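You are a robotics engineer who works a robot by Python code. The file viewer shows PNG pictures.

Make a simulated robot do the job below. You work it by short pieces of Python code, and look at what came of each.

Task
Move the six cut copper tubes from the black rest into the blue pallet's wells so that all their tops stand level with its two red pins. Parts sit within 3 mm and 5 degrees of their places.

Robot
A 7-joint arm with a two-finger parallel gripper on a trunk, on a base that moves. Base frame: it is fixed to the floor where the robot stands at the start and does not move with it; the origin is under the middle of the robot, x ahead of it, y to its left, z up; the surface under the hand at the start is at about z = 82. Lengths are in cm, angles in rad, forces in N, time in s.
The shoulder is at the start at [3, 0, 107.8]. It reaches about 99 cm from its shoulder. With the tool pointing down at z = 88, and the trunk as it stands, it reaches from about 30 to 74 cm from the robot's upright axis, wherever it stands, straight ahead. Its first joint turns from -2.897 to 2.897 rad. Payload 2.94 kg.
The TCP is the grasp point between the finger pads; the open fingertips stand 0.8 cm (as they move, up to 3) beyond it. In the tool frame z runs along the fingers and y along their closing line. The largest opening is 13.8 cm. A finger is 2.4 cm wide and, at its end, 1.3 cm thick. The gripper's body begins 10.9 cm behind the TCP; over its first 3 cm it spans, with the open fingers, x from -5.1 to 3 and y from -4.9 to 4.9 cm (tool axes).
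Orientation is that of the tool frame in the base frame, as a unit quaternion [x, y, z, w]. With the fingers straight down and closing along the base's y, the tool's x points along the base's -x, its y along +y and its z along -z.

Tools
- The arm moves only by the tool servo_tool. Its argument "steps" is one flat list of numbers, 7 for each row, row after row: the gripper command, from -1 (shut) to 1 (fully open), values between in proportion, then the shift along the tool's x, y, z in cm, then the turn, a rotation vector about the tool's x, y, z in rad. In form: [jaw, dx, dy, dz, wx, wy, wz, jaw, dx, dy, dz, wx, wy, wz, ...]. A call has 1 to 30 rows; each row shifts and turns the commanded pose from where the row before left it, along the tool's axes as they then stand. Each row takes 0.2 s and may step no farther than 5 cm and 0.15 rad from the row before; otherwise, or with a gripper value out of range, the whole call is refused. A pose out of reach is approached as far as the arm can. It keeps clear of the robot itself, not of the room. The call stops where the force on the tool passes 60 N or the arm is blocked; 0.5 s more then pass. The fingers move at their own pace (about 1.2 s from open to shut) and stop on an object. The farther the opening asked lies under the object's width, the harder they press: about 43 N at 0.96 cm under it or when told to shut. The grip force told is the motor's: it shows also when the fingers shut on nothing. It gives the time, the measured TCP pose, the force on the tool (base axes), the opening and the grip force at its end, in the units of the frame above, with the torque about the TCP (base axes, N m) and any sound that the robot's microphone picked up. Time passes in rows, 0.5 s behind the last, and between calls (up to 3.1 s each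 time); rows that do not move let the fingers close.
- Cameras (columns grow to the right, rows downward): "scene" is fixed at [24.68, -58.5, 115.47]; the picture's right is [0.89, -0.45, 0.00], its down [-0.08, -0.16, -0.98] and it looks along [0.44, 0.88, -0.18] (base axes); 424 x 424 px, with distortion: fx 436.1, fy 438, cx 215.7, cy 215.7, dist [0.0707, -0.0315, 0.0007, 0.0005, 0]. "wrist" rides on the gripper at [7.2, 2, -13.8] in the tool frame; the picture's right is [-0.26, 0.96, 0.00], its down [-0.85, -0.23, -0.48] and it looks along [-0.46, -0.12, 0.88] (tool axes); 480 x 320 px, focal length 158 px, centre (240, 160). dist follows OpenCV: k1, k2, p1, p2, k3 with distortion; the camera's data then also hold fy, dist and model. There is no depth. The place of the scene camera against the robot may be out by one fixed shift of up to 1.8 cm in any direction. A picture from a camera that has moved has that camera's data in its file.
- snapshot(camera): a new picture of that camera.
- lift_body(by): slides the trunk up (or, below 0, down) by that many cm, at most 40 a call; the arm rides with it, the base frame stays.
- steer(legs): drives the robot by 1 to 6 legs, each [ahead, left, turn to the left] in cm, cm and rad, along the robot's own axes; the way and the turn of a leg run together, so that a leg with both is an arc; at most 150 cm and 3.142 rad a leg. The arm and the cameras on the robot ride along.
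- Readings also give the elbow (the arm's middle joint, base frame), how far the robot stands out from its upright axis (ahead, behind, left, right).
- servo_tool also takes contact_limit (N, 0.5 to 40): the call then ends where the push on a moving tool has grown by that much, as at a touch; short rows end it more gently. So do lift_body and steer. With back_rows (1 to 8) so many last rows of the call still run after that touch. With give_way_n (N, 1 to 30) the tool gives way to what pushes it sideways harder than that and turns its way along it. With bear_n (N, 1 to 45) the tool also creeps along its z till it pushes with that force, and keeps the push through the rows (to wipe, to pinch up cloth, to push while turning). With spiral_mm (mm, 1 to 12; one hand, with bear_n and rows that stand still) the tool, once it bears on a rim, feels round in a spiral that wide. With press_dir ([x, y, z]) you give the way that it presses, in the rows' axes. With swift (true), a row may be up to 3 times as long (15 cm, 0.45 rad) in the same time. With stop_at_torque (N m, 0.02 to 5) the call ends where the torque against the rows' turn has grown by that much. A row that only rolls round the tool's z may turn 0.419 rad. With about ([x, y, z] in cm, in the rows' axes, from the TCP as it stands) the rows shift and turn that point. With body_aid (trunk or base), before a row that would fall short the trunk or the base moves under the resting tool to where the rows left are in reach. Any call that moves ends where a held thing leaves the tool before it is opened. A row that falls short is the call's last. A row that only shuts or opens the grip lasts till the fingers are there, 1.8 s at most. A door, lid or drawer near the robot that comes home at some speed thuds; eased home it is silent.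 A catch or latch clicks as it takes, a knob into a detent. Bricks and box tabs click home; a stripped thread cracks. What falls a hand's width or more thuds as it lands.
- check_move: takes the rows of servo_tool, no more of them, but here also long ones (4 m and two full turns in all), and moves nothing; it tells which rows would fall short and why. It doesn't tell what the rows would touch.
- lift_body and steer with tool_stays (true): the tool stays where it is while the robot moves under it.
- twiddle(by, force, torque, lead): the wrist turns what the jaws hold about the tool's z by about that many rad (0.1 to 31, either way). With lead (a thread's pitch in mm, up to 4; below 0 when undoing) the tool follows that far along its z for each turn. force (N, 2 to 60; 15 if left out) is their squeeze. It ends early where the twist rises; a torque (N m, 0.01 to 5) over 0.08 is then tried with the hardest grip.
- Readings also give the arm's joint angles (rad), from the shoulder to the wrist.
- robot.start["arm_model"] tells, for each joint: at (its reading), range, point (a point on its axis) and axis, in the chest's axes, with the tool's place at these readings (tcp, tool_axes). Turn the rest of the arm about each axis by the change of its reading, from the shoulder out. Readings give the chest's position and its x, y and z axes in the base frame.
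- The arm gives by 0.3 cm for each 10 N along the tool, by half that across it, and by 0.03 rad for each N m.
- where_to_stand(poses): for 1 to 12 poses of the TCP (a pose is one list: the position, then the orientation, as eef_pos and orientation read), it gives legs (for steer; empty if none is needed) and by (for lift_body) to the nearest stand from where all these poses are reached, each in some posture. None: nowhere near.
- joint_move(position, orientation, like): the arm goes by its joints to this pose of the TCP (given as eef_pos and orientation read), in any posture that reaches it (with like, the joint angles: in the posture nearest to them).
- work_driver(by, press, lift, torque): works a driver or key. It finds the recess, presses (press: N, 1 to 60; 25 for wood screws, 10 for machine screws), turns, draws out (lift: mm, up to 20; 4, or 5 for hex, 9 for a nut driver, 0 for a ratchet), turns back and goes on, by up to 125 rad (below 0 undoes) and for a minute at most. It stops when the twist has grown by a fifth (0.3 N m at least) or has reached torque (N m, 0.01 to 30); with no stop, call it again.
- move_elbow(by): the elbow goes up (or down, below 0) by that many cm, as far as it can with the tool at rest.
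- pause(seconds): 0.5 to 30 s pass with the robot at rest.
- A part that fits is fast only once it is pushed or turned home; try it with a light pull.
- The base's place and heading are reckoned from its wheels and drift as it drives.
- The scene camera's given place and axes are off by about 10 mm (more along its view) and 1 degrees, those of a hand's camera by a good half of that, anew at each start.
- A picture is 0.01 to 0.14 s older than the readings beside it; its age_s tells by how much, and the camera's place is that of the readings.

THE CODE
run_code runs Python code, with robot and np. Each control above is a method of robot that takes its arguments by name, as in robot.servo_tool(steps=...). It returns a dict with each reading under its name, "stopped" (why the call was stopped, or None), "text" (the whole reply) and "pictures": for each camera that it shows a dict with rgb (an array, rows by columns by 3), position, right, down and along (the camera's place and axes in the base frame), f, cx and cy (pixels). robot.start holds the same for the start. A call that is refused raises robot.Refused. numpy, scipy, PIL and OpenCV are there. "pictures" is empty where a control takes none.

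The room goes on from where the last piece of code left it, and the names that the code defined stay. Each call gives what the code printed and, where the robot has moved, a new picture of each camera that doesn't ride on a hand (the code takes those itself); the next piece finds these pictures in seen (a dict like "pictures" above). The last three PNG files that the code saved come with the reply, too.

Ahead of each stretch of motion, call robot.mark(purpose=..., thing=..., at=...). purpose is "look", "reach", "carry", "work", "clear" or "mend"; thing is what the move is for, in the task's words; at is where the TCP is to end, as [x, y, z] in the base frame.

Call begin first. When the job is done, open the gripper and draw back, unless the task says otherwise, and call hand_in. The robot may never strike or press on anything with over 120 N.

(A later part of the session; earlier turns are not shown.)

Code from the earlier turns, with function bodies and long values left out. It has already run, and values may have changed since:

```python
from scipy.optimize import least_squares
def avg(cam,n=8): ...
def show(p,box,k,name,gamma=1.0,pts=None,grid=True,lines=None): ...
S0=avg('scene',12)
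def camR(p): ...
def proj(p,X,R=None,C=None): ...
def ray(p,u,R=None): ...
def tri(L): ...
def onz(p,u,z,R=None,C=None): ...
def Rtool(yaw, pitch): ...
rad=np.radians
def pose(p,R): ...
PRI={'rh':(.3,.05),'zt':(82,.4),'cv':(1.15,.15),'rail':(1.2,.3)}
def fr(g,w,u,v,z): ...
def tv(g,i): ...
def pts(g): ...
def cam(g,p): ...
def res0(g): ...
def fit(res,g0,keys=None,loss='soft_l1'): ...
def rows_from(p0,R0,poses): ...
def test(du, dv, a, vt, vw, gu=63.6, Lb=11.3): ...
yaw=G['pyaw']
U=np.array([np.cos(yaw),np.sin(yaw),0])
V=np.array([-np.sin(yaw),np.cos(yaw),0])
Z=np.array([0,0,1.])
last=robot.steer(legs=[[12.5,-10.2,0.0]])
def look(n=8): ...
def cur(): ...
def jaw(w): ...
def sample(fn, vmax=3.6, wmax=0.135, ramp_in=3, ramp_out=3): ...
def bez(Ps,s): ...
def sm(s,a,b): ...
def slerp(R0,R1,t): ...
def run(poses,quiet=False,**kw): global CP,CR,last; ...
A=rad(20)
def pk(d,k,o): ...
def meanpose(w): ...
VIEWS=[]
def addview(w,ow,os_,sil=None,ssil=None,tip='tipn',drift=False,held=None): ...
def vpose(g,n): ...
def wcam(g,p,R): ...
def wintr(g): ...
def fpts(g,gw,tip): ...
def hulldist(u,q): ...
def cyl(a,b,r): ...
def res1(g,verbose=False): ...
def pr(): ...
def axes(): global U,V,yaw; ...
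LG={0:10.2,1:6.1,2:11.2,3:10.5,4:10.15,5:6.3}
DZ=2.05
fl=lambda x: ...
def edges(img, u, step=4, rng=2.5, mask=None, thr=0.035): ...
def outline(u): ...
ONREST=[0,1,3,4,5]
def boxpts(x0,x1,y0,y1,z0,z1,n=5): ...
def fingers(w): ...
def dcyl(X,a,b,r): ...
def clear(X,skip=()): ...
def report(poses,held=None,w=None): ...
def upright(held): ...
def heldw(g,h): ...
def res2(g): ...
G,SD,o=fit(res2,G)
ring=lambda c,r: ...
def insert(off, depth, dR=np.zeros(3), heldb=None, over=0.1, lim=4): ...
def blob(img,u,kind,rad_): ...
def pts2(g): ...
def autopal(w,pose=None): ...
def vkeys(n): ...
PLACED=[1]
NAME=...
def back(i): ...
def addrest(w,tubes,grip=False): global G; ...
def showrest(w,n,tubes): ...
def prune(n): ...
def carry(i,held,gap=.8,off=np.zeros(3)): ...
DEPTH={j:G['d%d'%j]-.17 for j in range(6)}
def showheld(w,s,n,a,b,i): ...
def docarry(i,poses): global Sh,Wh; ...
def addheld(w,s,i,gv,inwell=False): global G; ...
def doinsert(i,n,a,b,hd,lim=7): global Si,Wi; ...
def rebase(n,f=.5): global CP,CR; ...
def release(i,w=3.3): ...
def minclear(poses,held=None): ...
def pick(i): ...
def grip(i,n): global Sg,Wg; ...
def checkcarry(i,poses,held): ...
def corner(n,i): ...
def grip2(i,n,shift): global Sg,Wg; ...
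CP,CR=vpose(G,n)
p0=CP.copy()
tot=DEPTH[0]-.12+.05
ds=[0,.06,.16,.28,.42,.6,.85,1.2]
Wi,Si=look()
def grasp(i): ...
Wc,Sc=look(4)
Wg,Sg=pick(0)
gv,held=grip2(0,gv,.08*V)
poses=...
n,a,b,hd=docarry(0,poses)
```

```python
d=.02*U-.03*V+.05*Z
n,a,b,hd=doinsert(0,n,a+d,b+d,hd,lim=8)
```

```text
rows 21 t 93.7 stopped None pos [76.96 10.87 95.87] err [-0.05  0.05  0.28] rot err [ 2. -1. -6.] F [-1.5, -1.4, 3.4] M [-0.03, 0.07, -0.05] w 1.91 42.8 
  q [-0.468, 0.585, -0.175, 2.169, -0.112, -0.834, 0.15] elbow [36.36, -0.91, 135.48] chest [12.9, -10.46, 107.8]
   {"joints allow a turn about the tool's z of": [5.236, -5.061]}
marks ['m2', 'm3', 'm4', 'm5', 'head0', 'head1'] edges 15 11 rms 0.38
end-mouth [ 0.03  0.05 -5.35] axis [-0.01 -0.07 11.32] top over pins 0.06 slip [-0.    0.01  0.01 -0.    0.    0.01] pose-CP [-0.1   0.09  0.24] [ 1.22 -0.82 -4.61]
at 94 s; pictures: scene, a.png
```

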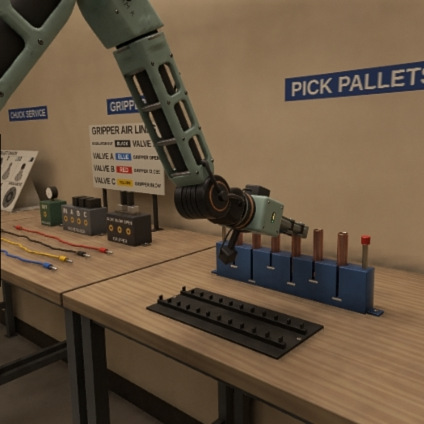

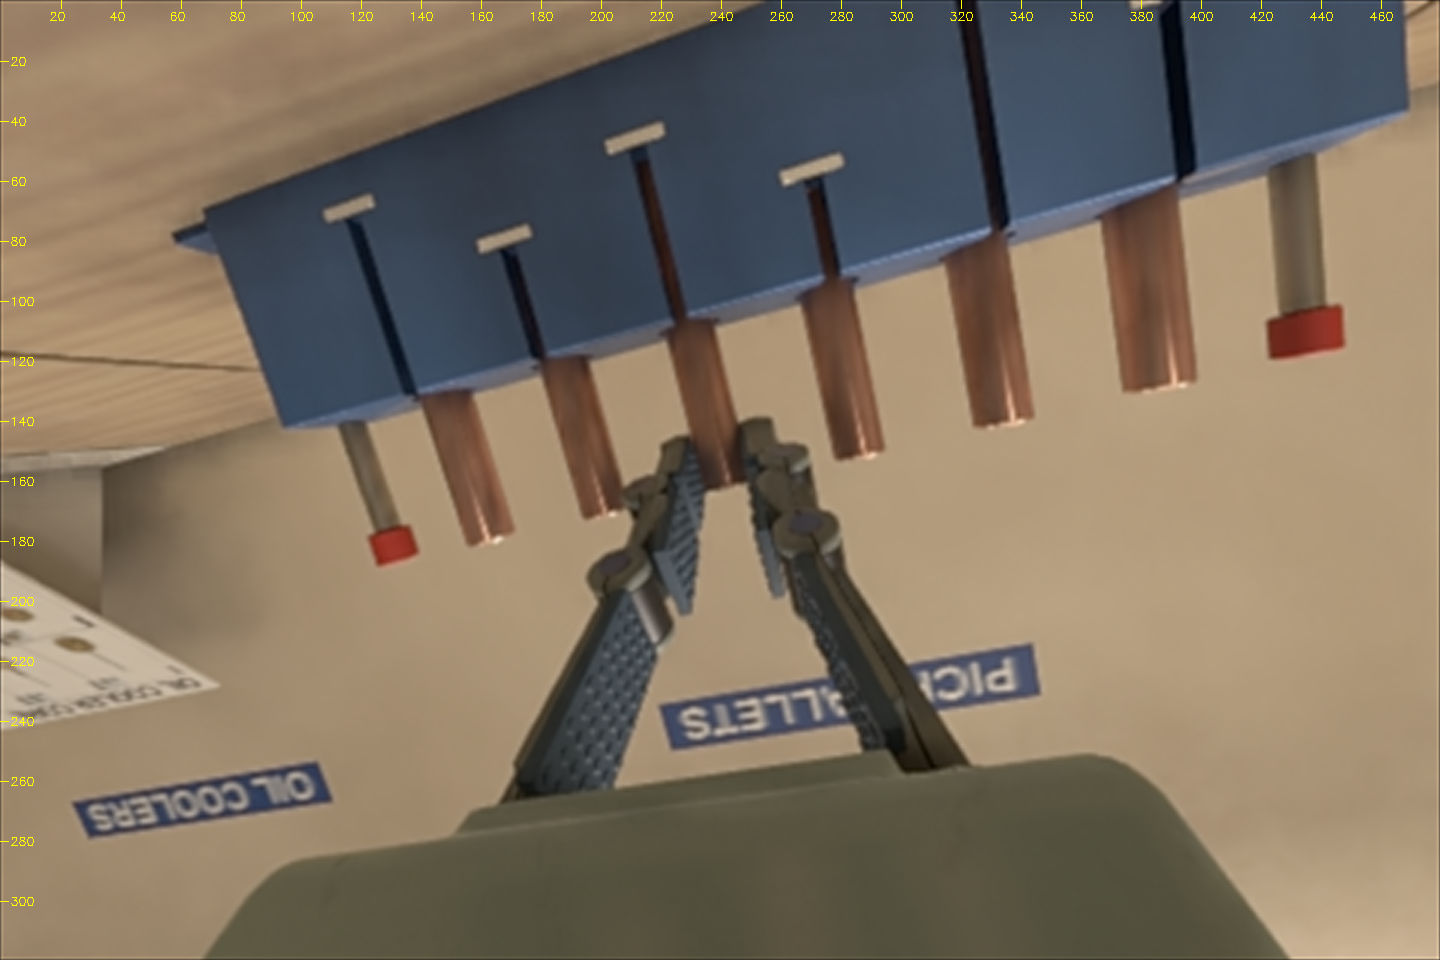

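```python
rebase(n);p0,R0=CP.copy(),CR.copy();p1=p0-11*U+11*Z;R1=Rtool(yaw,rad(52))
poses=[(jaw(3.2),p0,R0)]+sample(lambda s:(jaw(3.2) if s<.4 else jaw(8),bez([p0,p0-7*R0[:,2],p1],s),slerp(R0,R1,sm(s,.25,1))),vmax=2.5,ramp_in=2,ramp_out=2)
t=robot.check_move(steps=rows_from(CP,CR,poses))['text'];assert t.startswith('every'),t
PLACED.append(3);minclear(poses)
robot.mark(purpose='clear',thing='copper tubes in the blue pallet',at=fl(p1))
run(poses)
Wf,Sf=look()
addview(Wf,autopal(Wf),{},tip='tipc');m=len(VIEWS)-1
def rv(g):
    p=pts2(g);O=VIEWS[m]['ow']
    return np.r_[(proj(wintr(g),[p[k] for k in O],*wcam(g,*vpose(g,m)))-np.array(list(O.values()))).ravel()/.25,[(g[k]-PRI[k][0])/PRI[k][1] for k in vkeys(m)]]
G,_,o=fit(rv,G,vkeys(m));cw=wcam(G,*vpose(G,m));cs=cam(G,S0);p=pts2(G);L1=[];L2=[];print(list(VIEWS[m]['ow']))
for j in range(6):
    w=p['w%d'%j];c=cyl(w,w+G['pinh']*Z,.9);L1.append(outline(proj(wintr(G),c,*cw)));L2.append(outline(proj(S0,c,*cs)))
    yw=proj(wintr(G),w+1.5*Z,*cw)[1];ys=proj(S0,w+1.5*Z,*cs)[1]
    e1=edges(Wf,proj(wintr(G),c,*cw),step=1.5,mask=lambda q:q[1]>yw);e2=edges(Sf,proj(S0,c,*cs),step=1.5,mask=lambda q:q[1]<ys)
    def f(x):
        c=cyl(w,w+x[0]*U+x[1]*V+(G['pinh']+x[2])*Z,.9)
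        return np.r_[hulldist(proj(wintr(G),c,*cw),e1),hulldist(proj(S0,c,*cs),e2)]/.4
    x=least_squares(f,[0,0,0.],loss='soft_l1').x;print(j,'top over pins mm %.1f'%(x[2]*10),'lean deg %.1f'%np.degrees(np.hypot(x[0],x[1])/5.9))
show(Wf,(0,0,480,320),3,'a.png',0.8,lines=[proj(wintr(G),[p['pin0'],p['pin1']],*cw)])
show(Sf,(205,200,390,325),7,'b.png',0.7,lines=[proj(S0,[p['pin0'],p['pin1']],*cs)])
```

```text
least clearance: body plate 8.8 fingers w3 0.7
rows 10 t 96.8 stopped None pos [ 66.84   6.84 106.55] err [ 0.12  0.03 -0.16] rot err [-1. -4. -0.] F [0.8, -0.3, -0.5] M [-0.03, -0.02, 0.0] w 8.01 0.3 
  q [-0.297, 0.01, 0.003, 2.281, -0.784, -0.084, 0.735] elbow [19.42, -9.27, 143.63] chest [12.96, -10.45, 107.79]
   {"joints allow a turn about the tool's z of": [2.269, -3.84]}
['m0', 'm1', 'm2', 'm3', 'm4', 'm5', 'head0', 'head1']
0 top over pins mm -0.9 lean deg 0.8
1 top over pins mm -0.7 lean deg 1.8
2 top over pins mm -1.1 lean deg 1.3
3 top over pins mm -0.8 lean deg 0.2
4 top over pins mm -0.8 lean deg 0.9
5 top over pins mm -0.8 lean deg 0.6
at 97 s; pictures: scene, a.png, b.png
```

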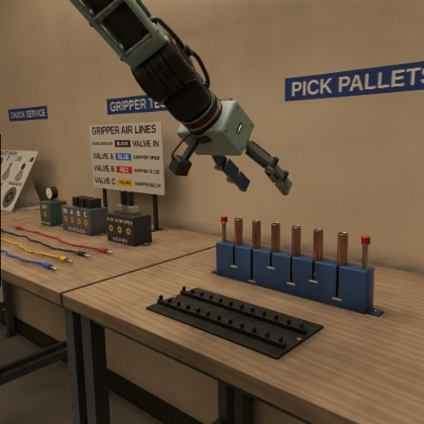

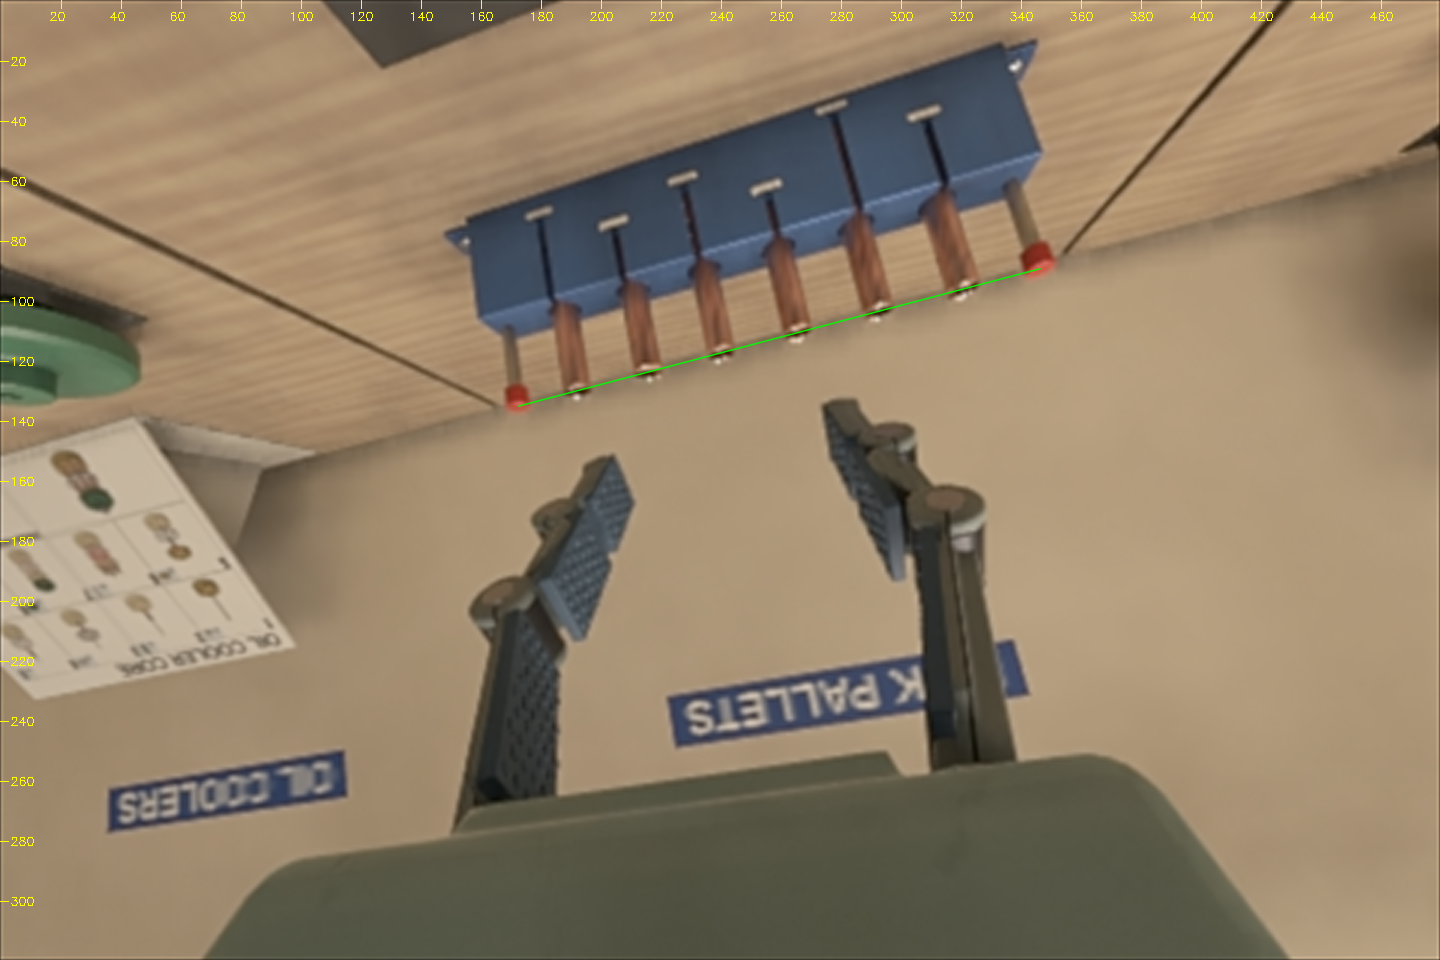

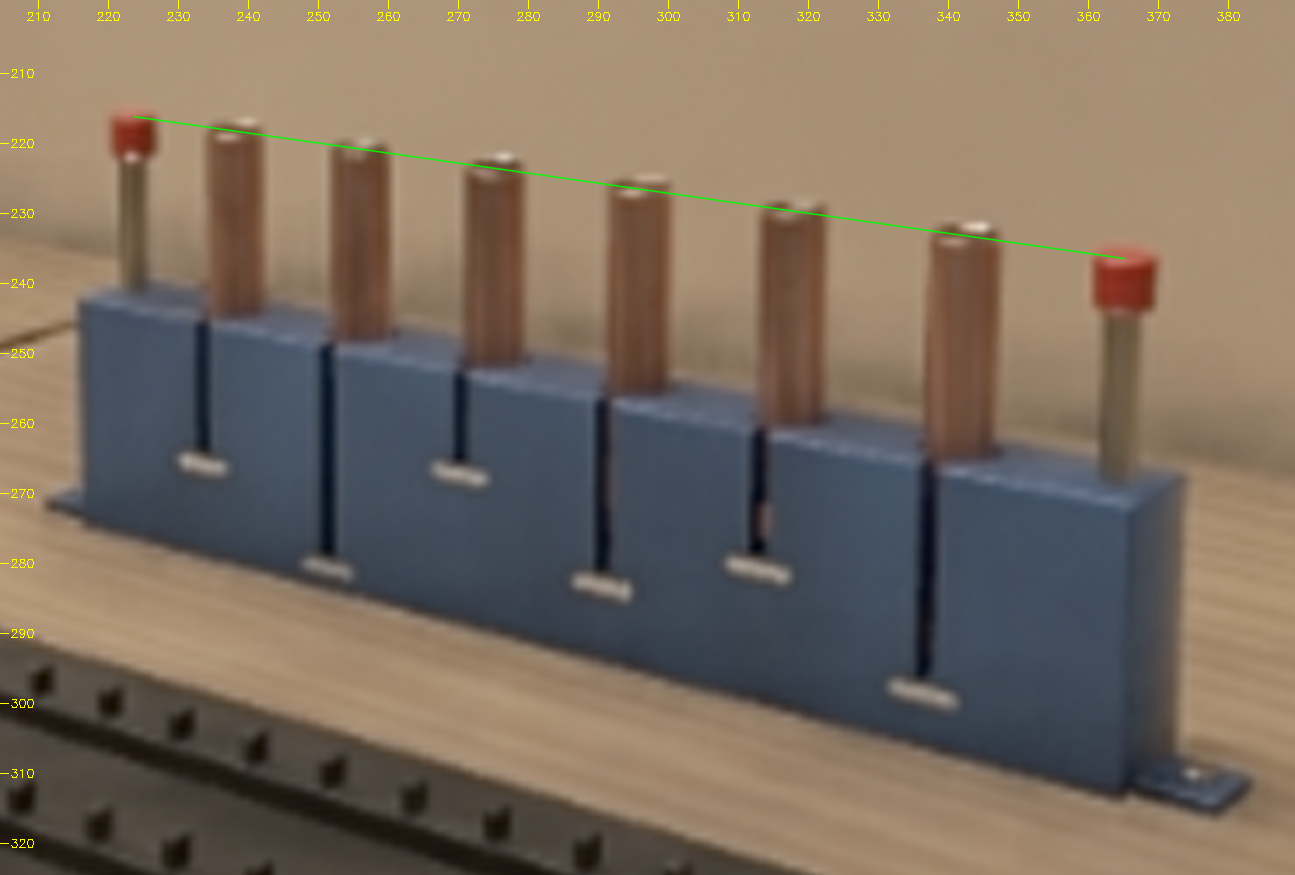

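Request:
hand_in()

```text
Handed in.
```

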